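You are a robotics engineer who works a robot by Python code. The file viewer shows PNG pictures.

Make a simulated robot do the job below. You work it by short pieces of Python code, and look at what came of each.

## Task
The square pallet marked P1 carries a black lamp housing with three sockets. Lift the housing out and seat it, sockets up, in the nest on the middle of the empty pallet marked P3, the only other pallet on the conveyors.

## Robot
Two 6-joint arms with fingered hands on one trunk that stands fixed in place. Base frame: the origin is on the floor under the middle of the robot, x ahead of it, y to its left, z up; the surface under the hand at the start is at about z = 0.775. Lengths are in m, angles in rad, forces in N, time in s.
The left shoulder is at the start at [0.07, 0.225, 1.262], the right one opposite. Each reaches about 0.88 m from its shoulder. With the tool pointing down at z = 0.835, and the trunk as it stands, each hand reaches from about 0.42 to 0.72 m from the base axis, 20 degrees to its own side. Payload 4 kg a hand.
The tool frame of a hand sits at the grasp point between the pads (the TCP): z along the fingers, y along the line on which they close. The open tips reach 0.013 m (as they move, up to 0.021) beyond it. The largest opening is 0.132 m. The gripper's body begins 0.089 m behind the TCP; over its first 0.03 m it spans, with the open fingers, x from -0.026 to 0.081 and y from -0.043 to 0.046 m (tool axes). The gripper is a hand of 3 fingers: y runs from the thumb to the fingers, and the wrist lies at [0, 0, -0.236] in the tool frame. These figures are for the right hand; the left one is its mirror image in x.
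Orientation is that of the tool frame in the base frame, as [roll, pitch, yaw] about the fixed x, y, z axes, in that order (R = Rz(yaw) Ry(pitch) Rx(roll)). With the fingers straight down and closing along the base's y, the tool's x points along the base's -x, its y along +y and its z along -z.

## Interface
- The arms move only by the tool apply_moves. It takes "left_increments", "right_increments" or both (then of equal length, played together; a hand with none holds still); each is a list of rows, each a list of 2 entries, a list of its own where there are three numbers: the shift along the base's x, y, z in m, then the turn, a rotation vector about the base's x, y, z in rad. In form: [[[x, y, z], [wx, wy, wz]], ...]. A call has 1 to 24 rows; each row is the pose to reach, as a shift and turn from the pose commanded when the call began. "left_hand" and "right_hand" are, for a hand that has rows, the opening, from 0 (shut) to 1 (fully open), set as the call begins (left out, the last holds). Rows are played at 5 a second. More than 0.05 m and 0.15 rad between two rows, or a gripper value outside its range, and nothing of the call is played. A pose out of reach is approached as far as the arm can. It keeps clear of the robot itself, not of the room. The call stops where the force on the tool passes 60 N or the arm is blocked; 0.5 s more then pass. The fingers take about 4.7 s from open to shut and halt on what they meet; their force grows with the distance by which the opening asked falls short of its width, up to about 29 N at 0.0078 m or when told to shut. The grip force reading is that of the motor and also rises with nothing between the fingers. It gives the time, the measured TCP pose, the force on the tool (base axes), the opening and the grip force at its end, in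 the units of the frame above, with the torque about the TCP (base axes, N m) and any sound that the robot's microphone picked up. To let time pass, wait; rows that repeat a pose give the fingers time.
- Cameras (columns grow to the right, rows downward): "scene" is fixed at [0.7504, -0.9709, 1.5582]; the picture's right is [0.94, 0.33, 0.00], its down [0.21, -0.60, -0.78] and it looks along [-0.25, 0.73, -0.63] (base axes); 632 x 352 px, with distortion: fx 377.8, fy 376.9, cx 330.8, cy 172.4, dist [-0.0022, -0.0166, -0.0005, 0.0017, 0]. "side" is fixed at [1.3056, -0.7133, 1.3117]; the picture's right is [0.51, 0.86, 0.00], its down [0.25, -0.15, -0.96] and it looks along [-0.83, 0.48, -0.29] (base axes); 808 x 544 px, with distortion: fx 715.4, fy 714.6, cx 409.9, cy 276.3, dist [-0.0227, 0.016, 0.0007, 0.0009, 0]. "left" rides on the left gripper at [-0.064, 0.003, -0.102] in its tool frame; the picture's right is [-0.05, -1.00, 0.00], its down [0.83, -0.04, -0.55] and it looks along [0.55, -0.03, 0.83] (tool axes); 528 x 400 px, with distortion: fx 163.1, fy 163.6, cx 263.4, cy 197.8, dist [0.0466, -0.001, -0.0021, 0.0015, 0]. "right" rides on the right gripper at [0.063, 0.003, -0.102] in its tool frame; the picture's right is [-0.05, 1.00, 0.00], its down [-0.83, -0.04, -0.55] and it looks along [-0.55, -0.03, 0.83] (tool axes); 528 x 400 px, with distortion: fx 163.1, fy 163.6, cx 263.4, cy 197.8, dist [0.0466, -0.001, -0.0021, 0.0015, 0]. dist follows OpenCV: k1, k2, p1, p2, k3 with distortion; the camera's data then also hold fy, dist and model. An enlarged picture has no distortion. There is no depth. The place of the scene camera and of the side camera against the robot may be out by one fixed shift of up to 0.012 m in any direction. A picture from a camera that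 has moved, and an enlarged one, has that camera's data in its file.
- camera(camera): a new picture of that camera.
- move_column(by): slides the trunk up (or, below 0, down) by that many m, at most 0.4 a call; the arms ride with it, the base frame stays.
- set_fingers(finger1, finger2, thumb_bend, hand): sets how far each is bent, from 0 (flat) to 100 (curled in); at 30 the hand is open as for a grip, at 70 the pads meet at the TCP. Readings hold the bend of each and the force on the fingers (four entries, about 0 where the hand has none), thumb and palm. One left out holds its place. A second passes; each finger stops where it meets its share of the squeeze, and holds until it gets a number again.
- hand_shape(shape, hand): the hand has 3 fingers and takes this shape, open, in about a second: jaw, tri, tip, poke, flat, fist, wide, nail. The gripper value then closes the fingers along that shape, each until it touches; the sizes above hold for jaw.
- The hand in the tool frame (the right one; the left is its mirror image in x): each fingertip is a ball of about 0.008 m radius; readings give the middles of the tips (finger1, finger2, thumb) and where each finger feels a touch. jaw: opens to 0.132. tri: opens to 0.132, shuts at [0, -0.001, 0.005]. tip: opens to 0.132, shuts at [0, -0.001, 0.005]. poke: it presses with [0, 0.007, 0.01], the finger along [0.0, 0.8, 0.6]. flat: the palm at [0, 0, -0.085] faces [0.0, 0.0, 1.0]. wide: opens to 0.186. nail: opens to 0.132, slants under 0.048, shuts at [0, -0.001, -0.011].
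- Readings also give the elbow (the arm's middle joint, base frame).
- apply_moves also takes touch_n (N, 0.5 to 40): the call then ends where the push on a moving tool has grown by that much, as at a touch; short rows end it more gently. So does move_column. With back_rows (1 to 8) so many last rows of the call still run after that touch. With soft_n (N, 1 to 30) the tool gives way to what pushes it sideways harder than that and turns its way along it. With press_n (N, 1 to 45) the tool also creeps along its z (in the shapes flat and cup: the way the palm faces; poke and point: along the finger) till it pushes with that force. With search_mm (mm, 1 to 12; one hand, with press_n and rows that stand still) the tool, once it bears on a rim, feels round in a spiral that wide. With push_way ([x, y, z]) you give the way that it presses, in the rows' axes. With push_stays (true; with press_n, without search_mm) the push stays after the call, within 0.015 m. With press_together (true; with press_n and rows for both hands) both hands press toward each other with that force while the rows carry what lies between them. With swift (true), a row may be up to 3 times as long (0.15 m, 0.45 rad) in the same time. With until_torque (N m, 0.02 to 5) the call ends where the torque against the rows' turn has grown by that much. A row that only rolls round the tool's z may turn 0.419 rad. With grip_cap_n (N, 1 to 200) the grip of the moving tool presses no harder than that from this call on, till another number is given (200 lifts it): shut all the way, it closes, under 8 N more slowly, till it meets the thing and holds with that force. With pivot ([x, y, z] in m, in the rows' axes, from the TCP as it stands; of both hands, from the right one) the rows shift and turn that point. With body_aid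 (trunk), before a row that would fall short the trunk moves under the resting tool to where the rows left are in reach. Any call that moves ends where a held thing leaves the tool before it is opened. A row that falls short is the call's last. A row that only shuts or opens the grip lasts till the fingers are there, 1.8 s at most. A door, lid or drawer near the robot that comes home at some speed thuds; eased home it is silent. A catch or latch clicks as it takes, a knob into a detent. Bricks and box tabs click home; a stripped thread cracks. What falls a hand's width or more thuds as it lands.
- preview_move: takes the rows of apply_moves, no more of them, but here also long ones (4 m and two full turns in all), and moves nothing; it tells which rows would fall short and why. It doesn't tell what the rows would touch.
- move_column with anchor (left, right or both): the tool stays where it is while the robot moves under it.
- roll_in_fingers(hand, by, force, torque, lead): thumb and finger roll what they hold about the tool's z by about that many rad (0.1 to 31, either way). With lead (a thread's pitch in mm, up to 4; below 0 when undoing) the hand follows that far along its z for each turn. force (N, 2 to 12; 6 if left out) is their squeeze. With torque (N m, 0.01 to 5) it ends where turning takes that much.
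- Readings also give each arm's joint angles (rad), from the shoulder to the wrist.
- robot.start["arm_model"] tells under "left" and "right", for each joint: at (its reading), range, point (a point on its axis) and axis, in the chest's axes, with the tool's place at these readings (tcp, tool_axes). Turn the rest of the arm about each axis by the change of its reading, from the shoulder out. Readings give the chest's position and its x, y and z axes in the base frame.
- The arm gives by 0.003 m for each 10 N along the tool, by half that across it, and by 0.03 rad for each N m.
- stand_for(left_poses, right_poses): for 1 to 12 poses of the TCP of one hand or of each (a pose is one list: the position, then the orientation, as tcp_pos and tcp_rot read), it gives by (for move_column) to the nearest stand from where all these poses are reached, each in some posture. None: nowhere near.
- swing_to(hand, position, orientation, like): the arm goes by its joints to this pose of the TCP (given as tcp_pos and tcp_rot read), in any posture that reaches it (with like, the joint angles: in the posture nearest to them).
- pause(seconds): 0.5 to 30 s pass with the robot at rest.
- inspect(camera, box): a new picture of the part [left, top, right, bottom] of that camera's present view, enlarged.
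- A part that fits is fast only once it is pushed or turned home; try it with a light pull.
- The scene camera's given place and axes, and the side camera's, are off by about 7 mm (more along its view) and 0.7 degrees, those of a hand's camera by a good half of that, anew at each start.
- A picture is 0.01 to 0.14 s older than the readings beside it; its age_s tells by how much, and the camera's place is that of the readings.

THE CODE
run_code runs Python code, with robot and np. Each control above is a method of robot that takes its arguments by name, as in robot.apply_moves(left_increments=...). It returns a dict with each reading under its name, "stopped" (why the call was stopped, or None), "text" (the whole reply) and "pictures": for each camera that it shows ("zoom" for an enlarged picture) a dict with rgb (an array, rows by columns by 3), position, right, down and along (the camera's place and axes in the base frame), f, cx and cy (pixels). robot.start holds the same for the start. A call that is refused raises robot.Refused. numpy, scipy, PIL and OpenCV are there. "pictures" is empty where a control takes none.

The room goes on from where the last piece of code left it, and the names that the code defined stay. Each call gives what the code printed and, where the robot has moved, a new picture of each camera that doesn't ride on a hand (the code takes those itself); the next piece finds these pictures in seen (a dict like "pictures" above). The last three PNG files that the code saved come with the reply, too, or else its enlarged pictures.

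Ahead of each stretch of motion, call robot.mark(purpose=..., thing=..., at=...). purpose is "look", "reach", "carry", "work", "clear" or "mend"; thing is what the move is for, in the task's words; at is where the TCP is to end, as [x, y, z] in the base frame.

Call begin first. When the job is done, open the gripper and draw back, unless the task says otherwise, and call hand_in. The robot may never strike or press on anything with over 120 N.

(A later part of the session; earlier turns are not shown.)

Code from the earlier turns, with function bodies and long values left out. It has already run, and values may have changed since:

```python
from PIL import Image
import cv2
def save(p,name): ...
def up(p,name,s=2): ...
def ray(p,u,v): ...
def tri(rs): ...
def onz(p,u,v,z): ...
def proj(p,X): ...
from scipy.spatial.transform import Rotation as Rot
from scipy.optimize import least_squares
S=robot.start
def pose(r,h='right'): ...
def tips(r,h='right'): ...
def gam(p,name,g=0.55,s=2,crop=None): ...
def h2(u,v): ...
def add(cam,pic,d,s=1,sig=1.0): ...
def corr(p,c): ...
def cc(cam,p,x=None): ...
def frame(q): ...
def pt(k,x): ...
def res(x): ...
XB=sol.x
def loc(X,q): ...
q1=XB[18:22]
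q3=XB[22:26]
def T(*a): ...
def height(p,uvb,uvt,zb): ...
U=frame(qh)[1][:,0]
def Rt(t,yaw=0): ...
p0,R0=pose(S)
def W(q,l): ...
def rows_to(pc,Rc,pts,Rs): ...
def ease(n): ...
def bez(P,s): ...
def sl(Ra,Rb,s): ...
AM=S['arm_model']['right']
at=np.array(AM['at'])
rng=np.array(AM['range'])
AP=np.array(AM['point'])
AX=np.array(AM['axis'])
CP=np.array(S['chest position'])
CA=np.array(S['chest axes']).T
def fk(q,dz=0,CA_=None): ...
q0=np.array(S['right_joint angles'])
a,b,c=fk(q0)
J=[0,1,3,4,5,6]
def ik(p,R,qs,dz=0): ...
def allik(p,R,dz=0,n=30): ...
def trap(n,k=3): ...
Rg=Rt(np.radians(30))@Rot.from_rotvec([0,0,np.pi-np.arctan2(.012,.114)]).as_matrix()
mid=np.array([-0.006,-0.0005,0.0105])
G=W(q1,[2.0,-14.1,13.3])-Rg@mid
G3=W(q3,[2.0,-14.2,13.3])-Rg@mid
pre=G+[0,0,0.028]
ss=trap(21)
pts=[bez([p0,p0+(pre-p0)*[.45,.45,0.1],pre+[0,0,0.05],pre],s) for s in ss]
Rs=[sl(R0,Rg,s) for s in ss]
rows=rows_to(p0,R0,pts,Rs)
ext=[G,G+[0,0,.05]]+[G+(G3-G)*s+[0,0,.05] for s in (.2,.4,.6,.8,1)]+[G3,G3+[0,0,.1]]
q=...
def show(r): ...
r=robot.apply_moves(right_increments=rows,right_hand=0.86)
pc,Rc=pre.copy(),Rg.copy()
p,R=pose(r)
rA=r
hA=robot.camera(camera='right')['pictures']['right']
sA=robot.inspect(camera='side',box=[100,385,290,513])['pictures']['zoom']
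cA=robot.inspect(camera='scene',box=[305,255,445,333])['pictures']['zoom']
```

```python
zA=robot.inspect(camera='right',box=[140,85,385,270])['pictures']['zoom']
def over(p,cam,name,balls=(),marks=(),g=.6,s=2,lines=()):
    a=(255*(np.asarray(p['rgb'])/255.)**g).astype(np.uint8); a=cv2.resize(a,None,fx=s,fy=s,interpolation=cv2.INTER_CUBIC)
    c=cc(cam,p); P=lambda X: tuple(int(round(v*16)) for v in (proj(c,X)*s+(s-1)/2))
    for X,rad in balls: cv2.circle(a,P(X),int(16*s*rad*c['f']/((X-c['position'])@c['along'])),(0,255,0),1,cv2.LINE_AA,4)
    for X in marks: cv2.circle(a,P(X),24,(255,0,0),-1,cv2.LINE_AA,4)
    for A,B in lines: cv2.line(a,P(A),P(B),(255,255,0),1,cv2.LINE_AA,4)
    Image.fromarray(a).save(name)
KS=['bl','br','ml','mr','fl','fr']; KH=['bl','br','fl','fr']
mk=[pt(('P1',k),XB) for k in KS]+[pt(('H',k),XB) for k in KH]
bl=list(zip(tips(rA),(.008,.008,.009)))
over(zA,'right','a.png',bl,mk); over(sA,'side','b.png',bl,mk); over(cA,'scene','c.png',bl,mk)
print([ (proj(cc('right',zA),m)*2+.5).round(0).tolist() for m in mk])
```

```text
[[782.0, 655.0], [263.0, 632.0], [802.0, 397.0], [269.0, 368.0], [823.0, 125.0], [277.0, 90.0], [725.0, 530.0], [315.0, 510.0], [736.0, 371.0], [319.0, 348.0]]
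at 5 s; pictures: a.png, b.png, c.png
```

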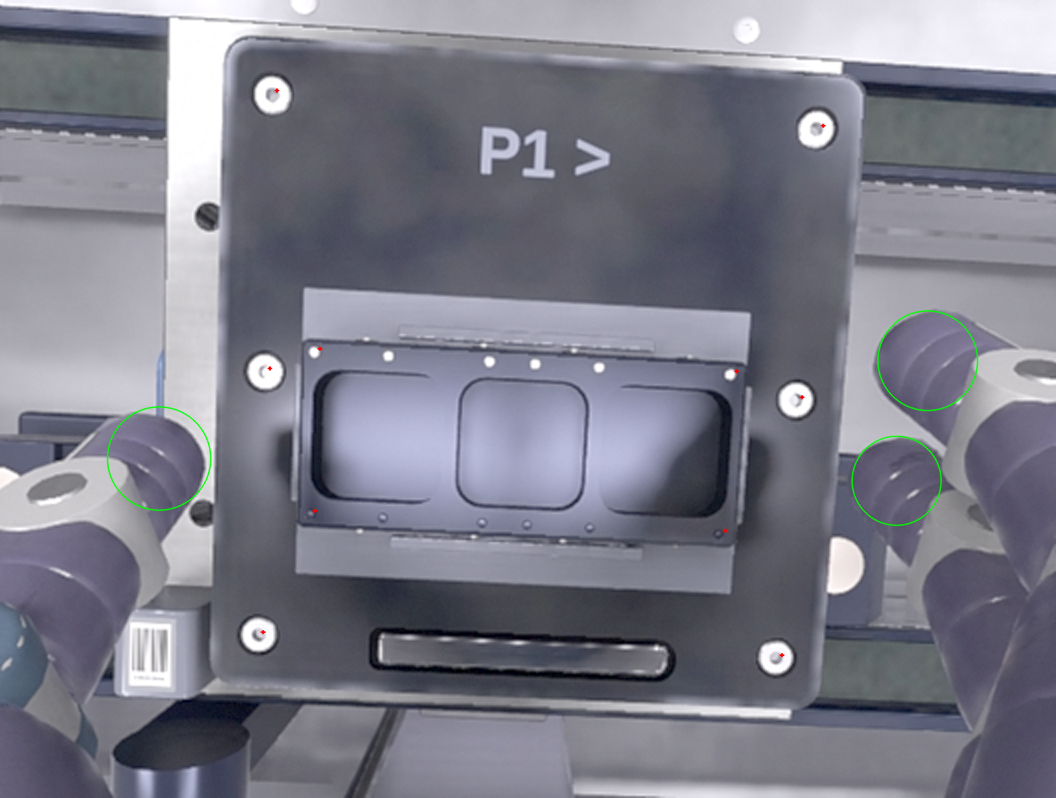

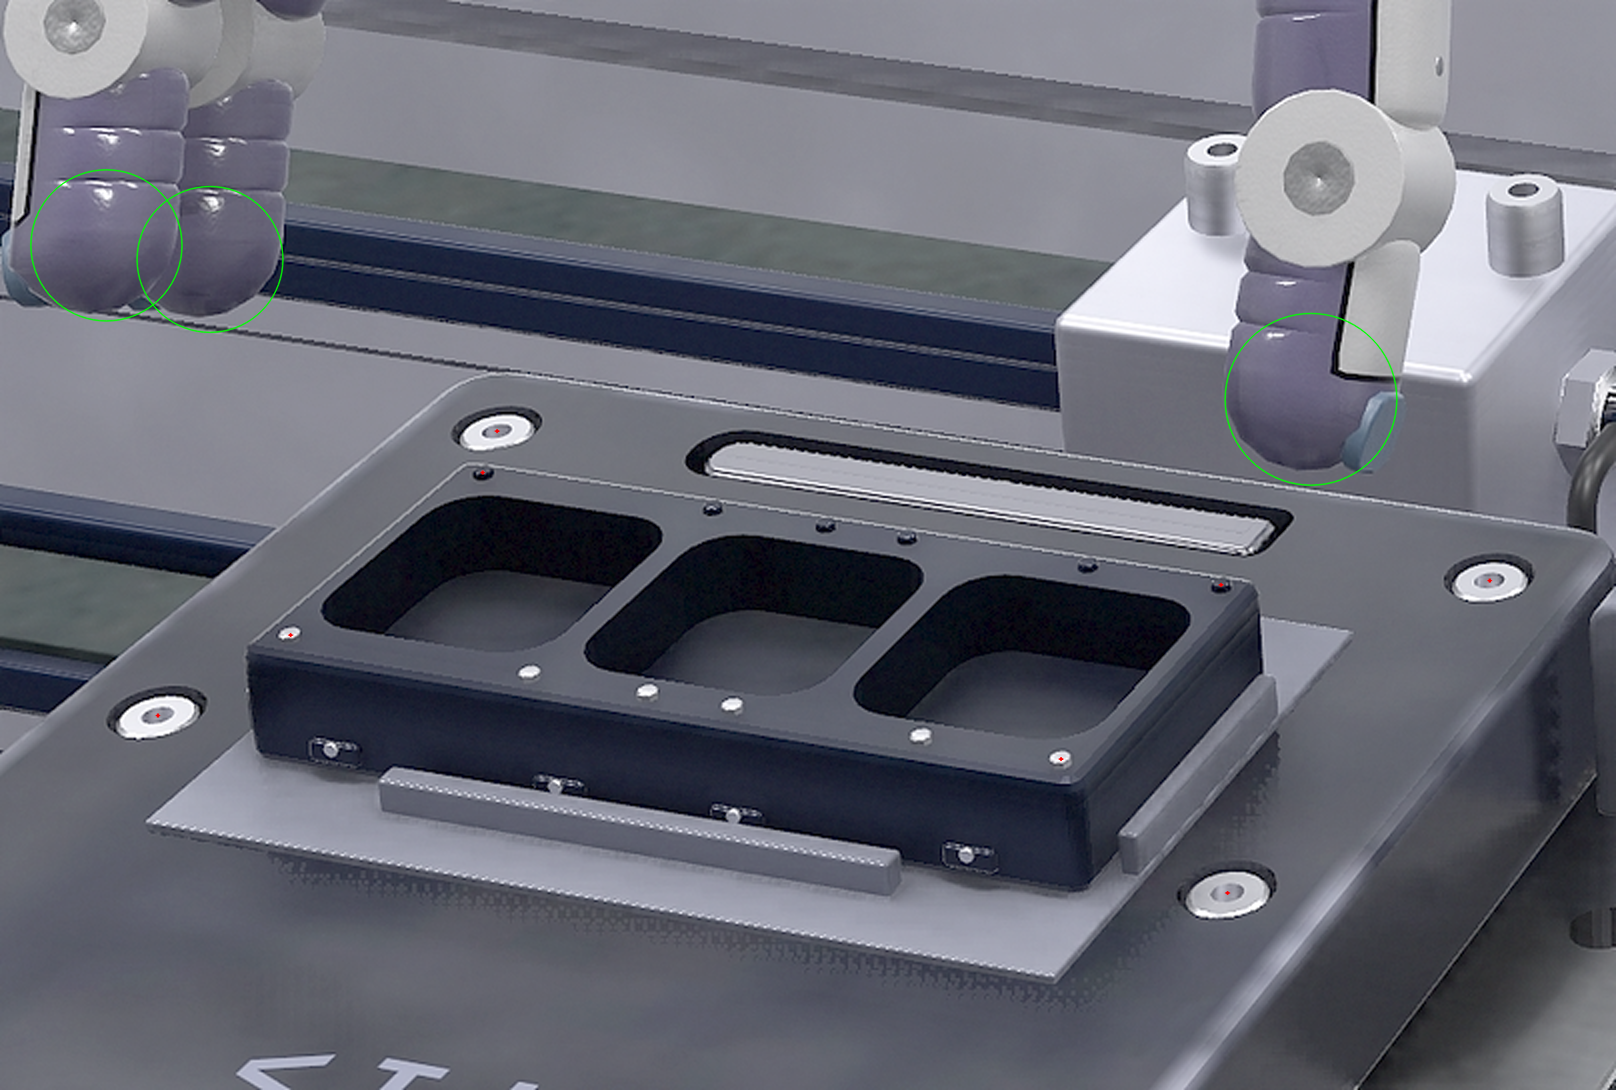

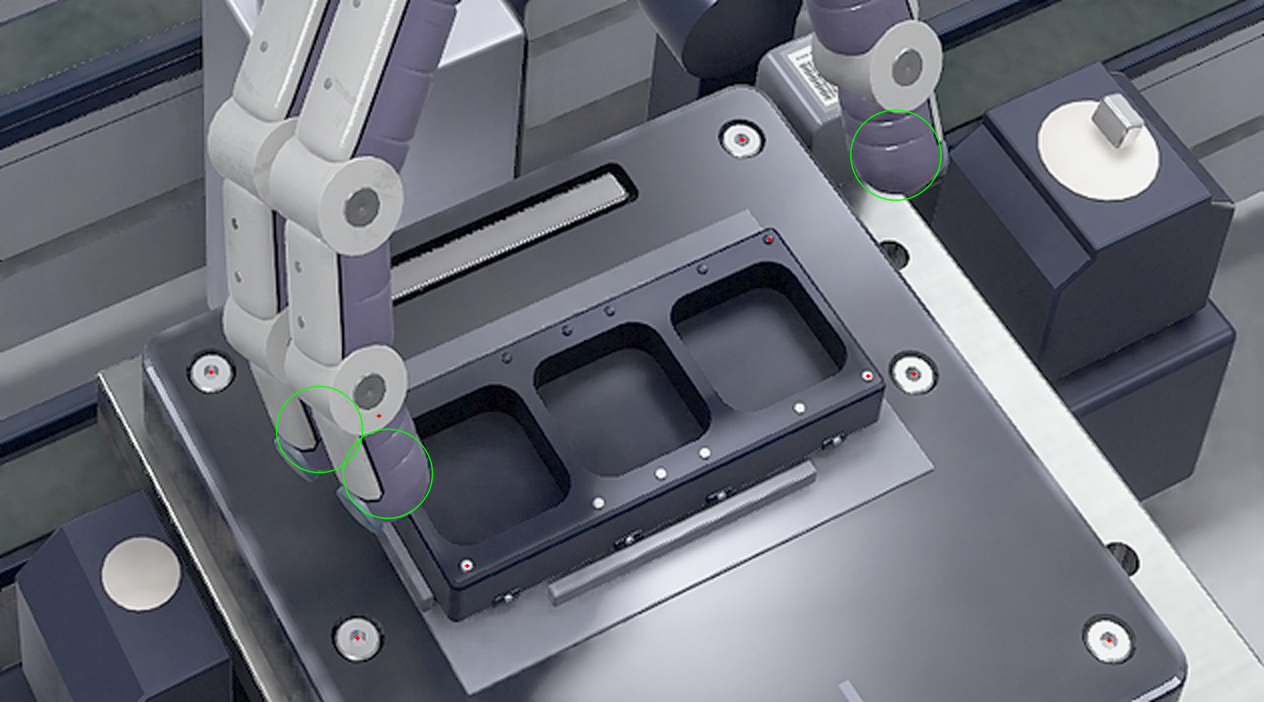

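```python
add('right',zA,{('P1','bl'):(776,657),('P1','br'):(259,635),('P1','ml'):(796,400),('P1','mr'):(265,371),('P1','fl'):(816,129),('P1','fr'):(272,94),('H','bl'):(718,533),('H','br'):(311,514),('H','fl'):(730,374),('H','fr'):(314,352)},2,.7)
pA,RA=pose(rA); TN=np.array([[.012,.064,.005],[-.012,.064,.005],[0,-.0652,.004]]); tA=TN@RA.T+pA
add('side',sA,{('X',tuple(tA[0])):(102,238),('X',tuple(tA[1])):(208,242),('X',tuple(tA[2])):(1308,388)},2,2)
add('scene',cA,{('X',tuple(tA[0])):(386,474),('X',tuple(tA[2])):(893,149)},2,1.5)
add('right',zA,{('X',tuple(tA[1])):(897,481),('X',tuple(tA[2])):(153,463)},2,3)
sol=least_squares(res,XB,x_scale=.01); XB=sol.x
sd=np.sqrt(np.diag(np.linalg.inv(sol.jac.T@sol.jac)))
print(sol.cost,len(sol.fun)); print(XB[:18].reshape(3,6)); print(XB[18:30].reshape(3,4),XB[30:]); print(sd[18:30].reshape(3,4))
print(np.round(sol.fun[:-18].reshape(-1,2),1).tolist()[-25:])
q1=XB[18:22];q3=XB[22:26];qh=XB[26:30]
print([loc(t,q1) for t in tA],loc(qh[:3],q1))
print(loc(T((cc('side',sA),(1308,388)),(cc('scene',cA),(893,149)))[0],q1),loc(T((cc('side',sA),(102,238)),(cc('scene',cA),(386,474)))[0],q1))
```

```text
21.40623839808483 172
[[ 0.0036  0.0029  0.0136  0.0008 -0.0006 -0.0079]
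 [ 0.0024  0.0021  0.0059  0.0012 -0.0005  0.0057]
 [ 0.0011  0.0004  0.0003  0.0055 -0.0031  0.0007]]
[[ 0.7068 -0.5978  0.9415  0.7881]
 [ 0.6302 -0.2918  0.9414  0.7881]
 [ 0.6988 -0.5861  0.9571  0.789 ]] [0.0641 0.0641 0.0456 0.0177]
[[0.0003 0.0002 0.0003 0.0014]
 [0.0003 0.0003 0.0003 0.0015]
 [0.0003 0.0002 0.0003 0.0019]]
[[1.5, 0.4], [-1.4, -1.7], [0.1, -0.4], [0.8, 0.3], [-0.1, -1.1], [0.5, 1.1], [-0.8, 1.0], [-1.0, -1.0], [0.2, 0.1], [-0.0, -0.4], [-0.0, -0.3], [0.3, 0.4], [0.5, -0.4], [0.1, 0.3], [0.5, 0.0], [-0.7, -0.1], [-0.2, -0.0], [0.4, 0.1], [-1.2, 0.2], [0.5, 0.7], [-1.0, -0.8], [0.2, 0.1], [-0.3, 0.6], [-0.9, 0.6], [0.1, 0.2]]
[array([-61.2067,   3.5516,  59.9153]), array([-63.8382, -17.2754,  48.2829]), array([ 65.891 , -20.0677,  48.6932])] [  2.5814 -13.9257  15.5594]
[ 66.3423 -20.3515  48.3677] [-61.0697   3.1456  59.6463]
at 5 s; pictures: none, as the robot has not moved
```

```python
U=frame(qh)[1][:,0];V=frame(qh)[1][:,1]
TC=np.array([[-.012,.057,.005],[0,-.058,.004]])
def align(a,b):
    a=a/np.linalg.norm(a);b=b/np.linalg.norm(b);c=np.cross(a,b); return Rot.from_rotvec(c/np.linalg.norm(c)*np.arcsin(np.linalg.norm(c))).as_matrix()
A_,B_=W(q1,[-55.2,-14.1,13.4]),W(q1,[59.8,-14.1,13.8])
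Rg2=align(Rg@(TC[1]-TC[0]),B_-A_)@Rg
G=(A_+B_)/2-Rg2@TC.mean(0)
print(G-pA,Rot.from_matrix(Rg2@RA.T).as_rotvec())
ss=ease(5)
pts=[bez([pA,np.r_[G[:2],(pA[2]+G[2])/2],G],s) for s in ss]
robot.mark(purpose='reach',thing='black lamp housing',at=[float(x) for x in G])
r=robot.apply_moves(right_increments=rows_to(pA,RA,pts,[sl(RA,Rg2,s) for s in ss])); show(r)
rB=r; pB,RB=pose(r); print(pB-G,Rot.from_matrix(RB@Rg2.T).as_rotvec()); print([loc(t,q1) for t in TC@RB.T+pB])
bl=list(zip(TN@RB.T+pB,(.008,.008,.0087)))
zB=robot.inspect(camera='right',box=[130,95,395,295])['pictures']['zoom']
sB=robot.inspect(camera='side',box=[100,395,290,523])['pictures']['zoom']
cB=robot.inspect(camera='scene',box=[305,260,445,338])['pictures']['zoom']
mk=[pt(('P1',k),XB) for k in KS]+[pt(('H',k),XB) for k in KH]
over(zB,'right','a.png',bl,mk); over(sB,'side','b.png',bl,mk); over(cB,'scene','c.png',bl,mk)
```

```text
[ 0.0041 -0.0022 -0.0348] [-0.0147 -0.0063 -0.0122]
stopped None t 6.5
time: 6.5
right_tcp_pos: [0.7013, -0.5886, 0.9621]
right_tcp_rot: [3.081, -0.517, -0.672]
right_force: [-0.1, 0.5, -0.3]
right_ft_torque: [0.01, 0.02, -0.04]
right_width: 0.112
right_grasp_force: 0.0
right_shape: jaw
right_bend: [36.0, 36.0, 37.0]
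right_finger forces: [0.0, 0.1, 0.0, 0.0, 0.1, 0.0]
right_fingertips: [[0.0114, 0.0636, 0.0046], [-0.0123, 0.0643, 0.0056], [0.0001, -0.0657, 0.0045]]
right_joint angles: [1.93, 0.543, 0.0, 0.915, 2.52, 0.51, -0.965]
right_elbow: [0.3384, -0.3941, 1.3306]
right joints allow a turn about the tool's z of: [4.014, -1.92]
trunk travel left (down, up): [-0.795, 0.045]
chest position: [0.0241, 0.0002, 1.2614]
chest axes: [[0.9998, 0.0001, -0.0193], [-0.0001, 1.0, 0.0001], [0.0193, -0.0001, 0.9998]]
[ 0.0007 -0.0004  0.    ] [ 0.0045  0.0003 -0.0053]
[array([-55.312 , -13.6544,  13.286 ]), array([ 60.3127, -13.0421,  14.0313])]
at 7 s; pictures: scene, side, a.png, b.png, c.png
```

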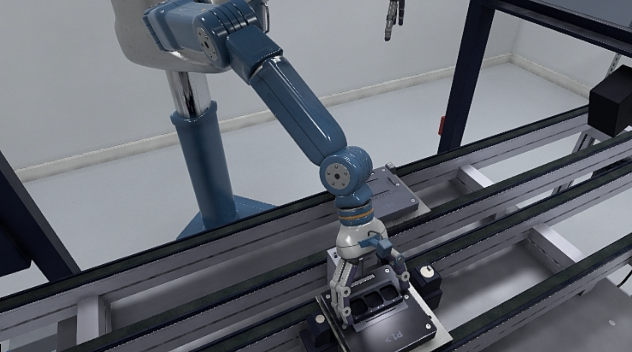

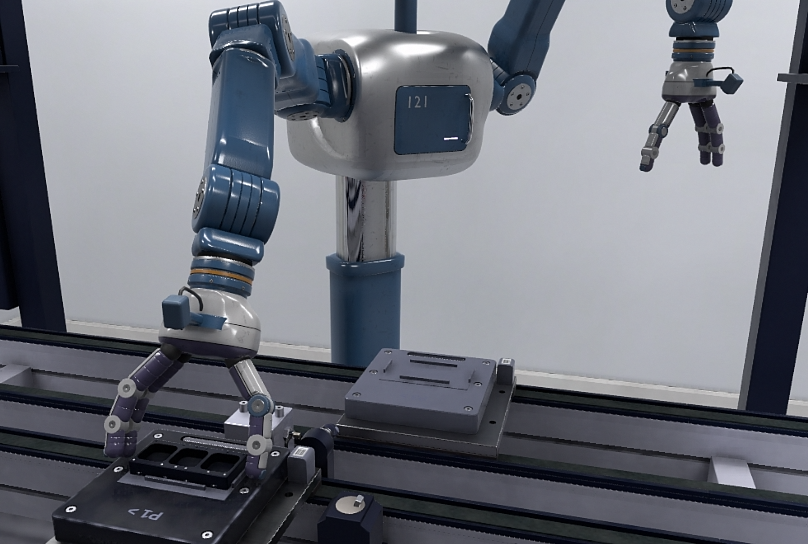

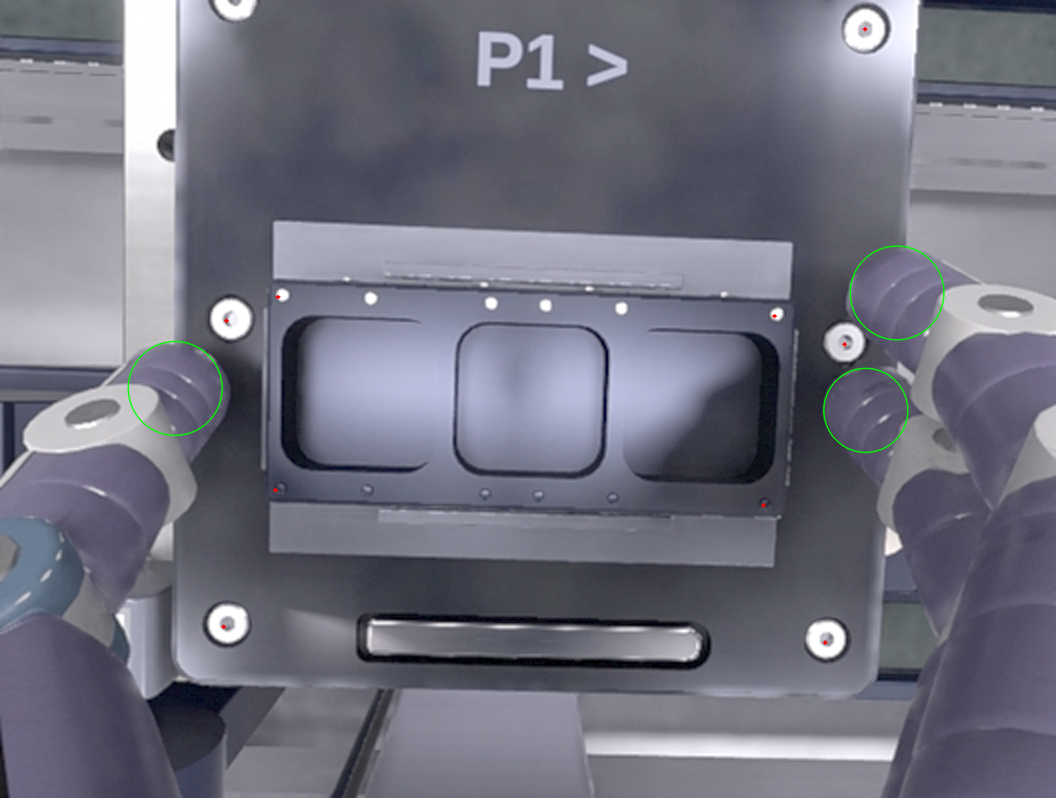

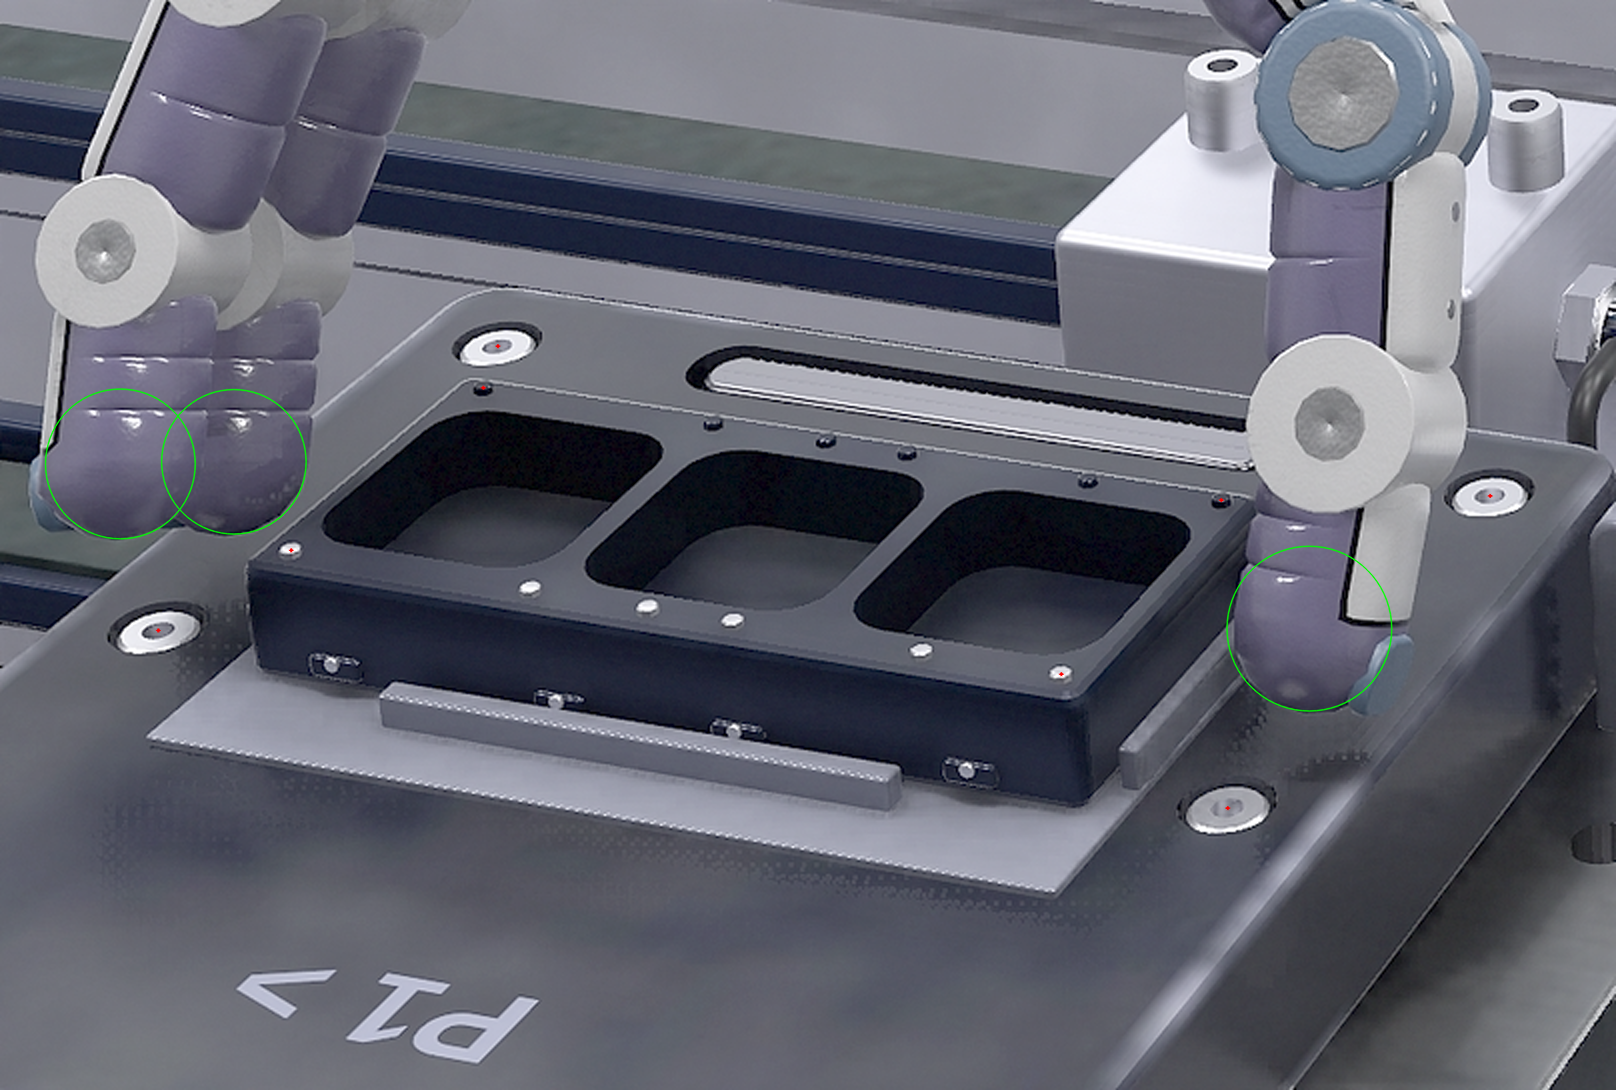

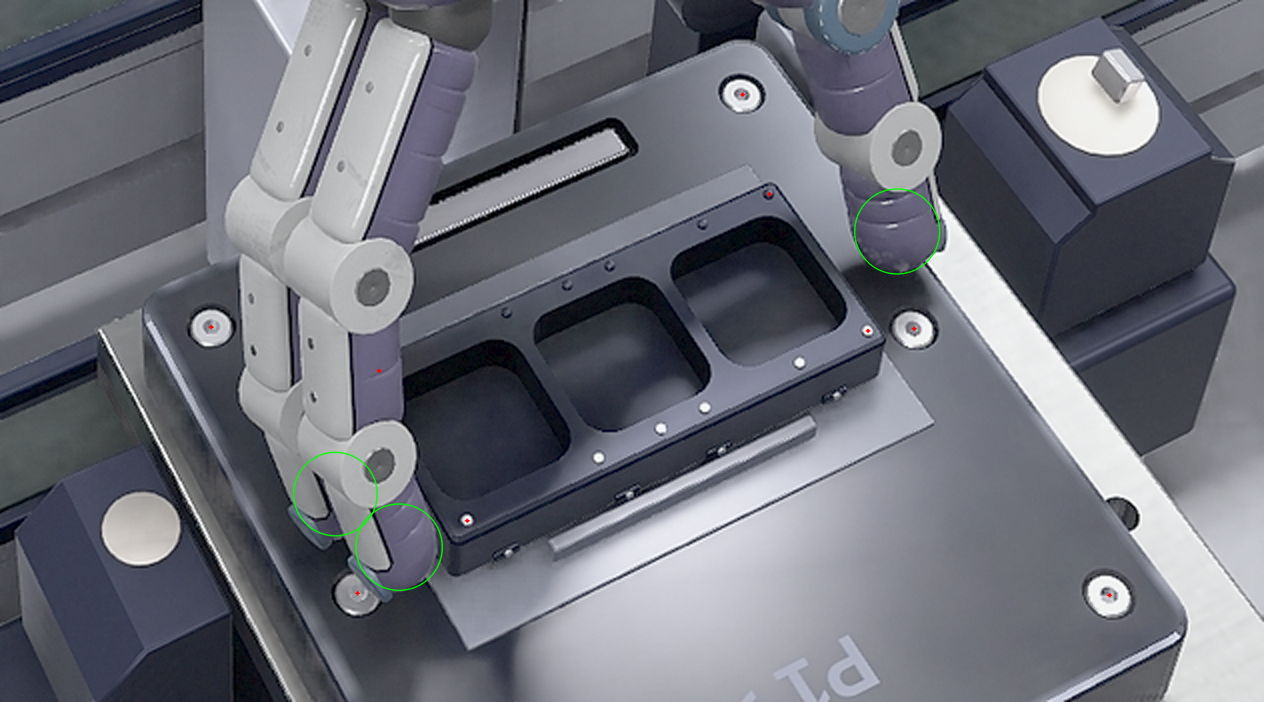

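```python
robot.mark(purpose='reach',thing='black lamp housing',at=[float(x) for x in G+[0,0,-.0005]])
d=[float(x) for x in -V*0.0004+[0,0,-.0005]]
r=robot.apply_moves(right_increments=[[d,[0,0,0]]]*4,right_hand=0.71); show(r)
rC=r; pC,RC=pose(r); print([loc(t,q1) for t in tips(r)])
def views(r,mk=(),sb=[100,395,290,523],cb=[305,260,445,338],hb=[130,95,395,295],lines=()):
    z=robot.inspect(camera='right',box=hb)['pictures']['zoom']; s=robot.inspect(camera='side',box=sb)['pictures']['zoom']; c=robot.inspect(camera='scene',box=cb)['pictures']['zoom']
    over(z,'right','a.png',(),mk,lines=lines); over(s,'side','b.png',(),mk,lines=lines); over(c,'scene','c.png',(),mk,lines=lines); return z,s,c
vC=views(r,mk)
```

```text
stopped None t 8.6
time: 8.6
right_tcp_pos: [0.7008, -0.5889, 0.9626]
right_tcp_rot: [3.075, -0.518, -0.668]
right_force: [-0.4, -0.5, 0.0]
right_mean force: [-0.19, 0.18, 0.26]
right_ft_torque: [0.0, -0.04, 0.01]
right_width: 0.0922
right_grasp_force: 0.7
right_shape: jaw
right_bend: [43.0, 42.0, 41.0]
right_finger forces: [0.0, 1.2, 0.1, 0.0, 1.0, 0.1]
right_fingertips: [[0.0113, 0.0519, 0.0047], [-0.0118, 0.0551, 0.0054], [-0.0001, -0.0576, 0.0046]]
right_touch: [-, [-0.0114, 0.048, 0.0051], [-0.0011, -0.049, 0.0035]]
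right_joint angles: [1.93, 0.541, 0.0, 0.913, 2.515, 0.515, -0.962]
right_elbow: [0.3384, -0.3941, 1.3306]
right joints allow a turn about the tool's z of: [4.014, -1.92]
trunk travel left (down, up): [-0.795, 0.045]
chest position: [0.0239, 0.0003, 1.2614]
chest axes: [[0.9998, 0.0, -0.0191], [0.0, 1.0, 0.0], [0.0191, 0.0, 0.9998]]
[array([-48.5229,   5.819 ,  25.5766]), array([-54.0102, -13.5091,  13.717 ]), array([ 59.2971, -12.9887,  13.6881])]
at 9 s; pictures: scene, side, a.png, b.png, c.png
```

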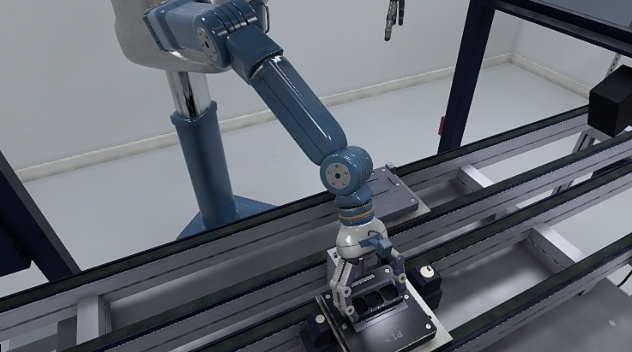

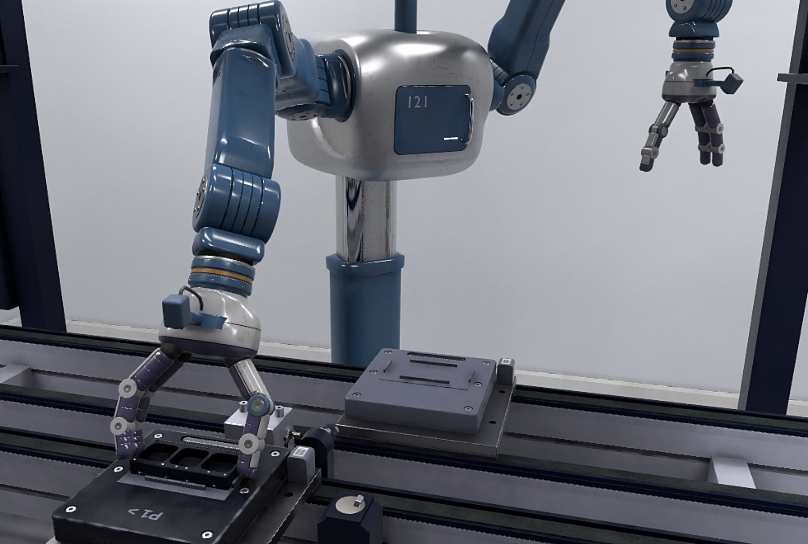

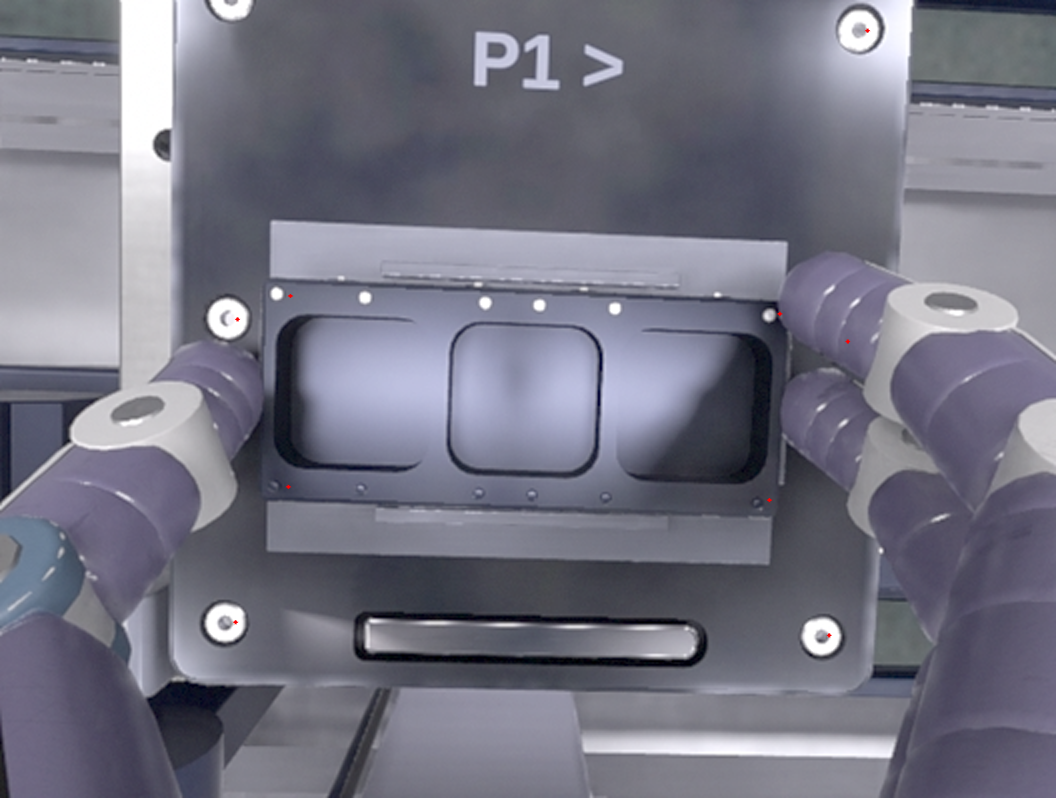

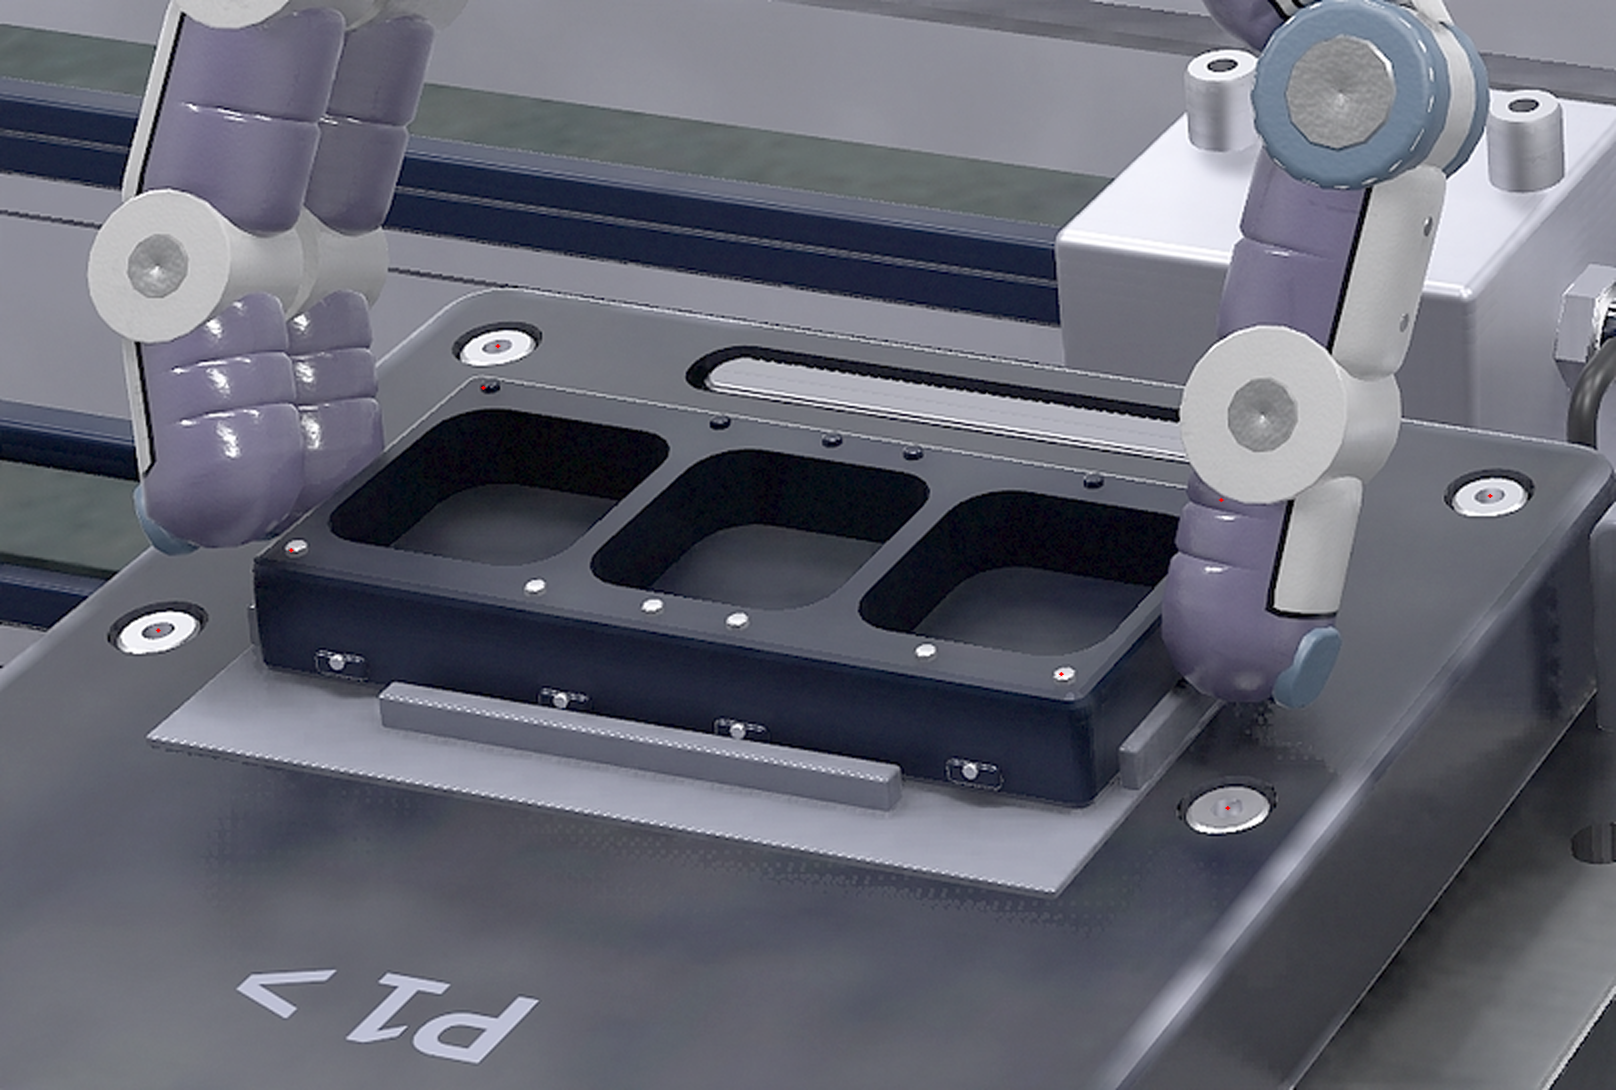

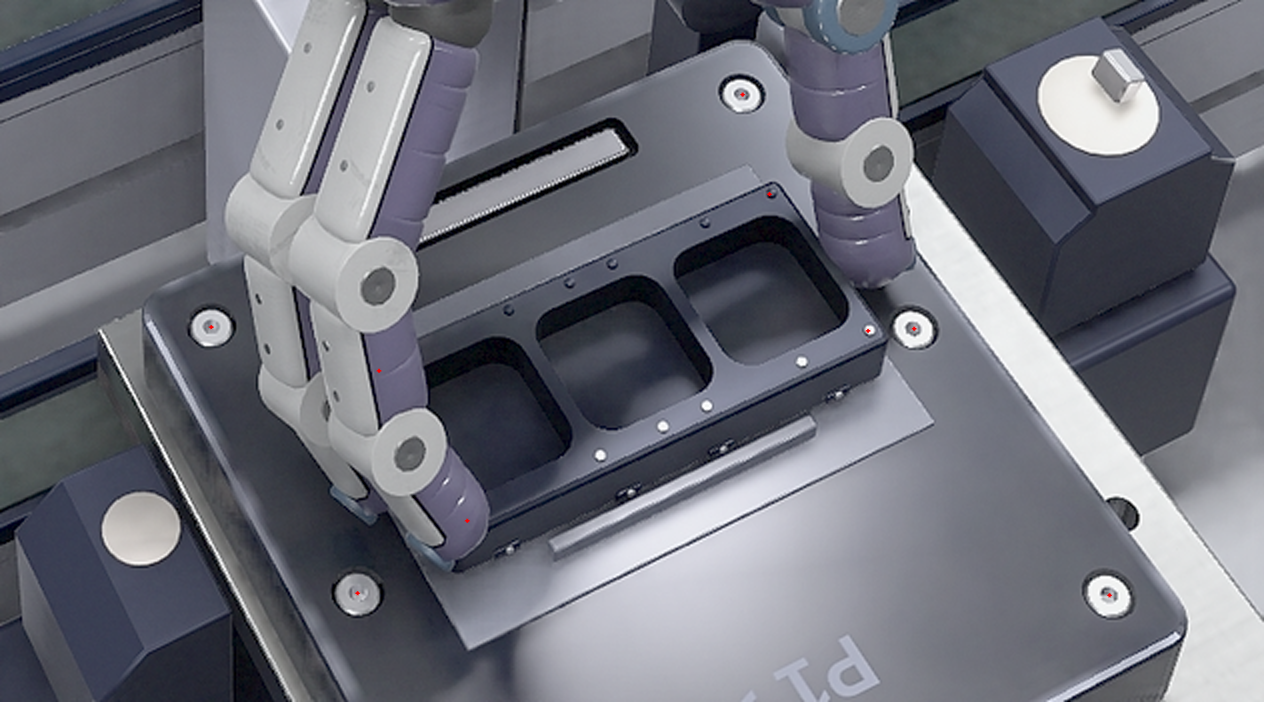

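```python
r=robot.apply_moves(right_increments=[[[0,0,0],[0,0,0]]]*2,right_hand=0.62,grip_cap_n=12); show(r)
rC=r; pC,RC=pose(r); print([loc(t,q1) for t in tips(r)])
vC=views(r,mk)
```

```text
stopped None t 9.5
time: 9.5
right_tcp_pos: [0.7009, -0.5888, 0.9625]
right_tcp_rot: [3.075, -0.518, -0.668]
right_force: [0.3, 0.0, -0.7]
right_mean force: [-0.09, 0.04, -0.01]
right_ft_torque: [0.02, 0.0, 0.01]
right_width: 0.0879
right_grasp_force: 12.0
right_shape: jaw
right_bend: [45.0, 42.0, 43.0]
right_finger forces: [4.2, 7.5, 0.0, 0.1, 11.8, 0.0]
right_fingertips: [[0.0116, 0.0483, 0.0052], [-0.0125, 0.054, 0.0053], [0.0001, -0.056, 0.0039]]
right_touch: [[0.0078, 0.0512, 0.0139], [-0.0109, 0.0485, 0.0054], [-0.0014, -0.0506, 0.0034]]
right_joint angles: [1.929, 0.541, 0.0, 0.913, 2.515, 0.515, -0.962]
right_elbow: [0.3413, -0.3926, 1.3324]
right joints allow a turn about the tool's z of: [4.014, -1.92]
trunk travel left (down, up): [-0.795, 0.045]
chest position: [0.024, 0.0002, 1.2614]
chest axes: [[0.9998, 0.0, -0.0192], [0.0, 1.0, 0.0001], [0.0192, -0.0001, 0.9998]]
[array([-44.7744,   6.0344,  24.9836]), array([-52.8429, -14.2524,  13.2935]), array([ 57.8731, -13.0343,  14.3864])]
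at 10 s; pictures: scene, side, a.png, b.png, c.png
```

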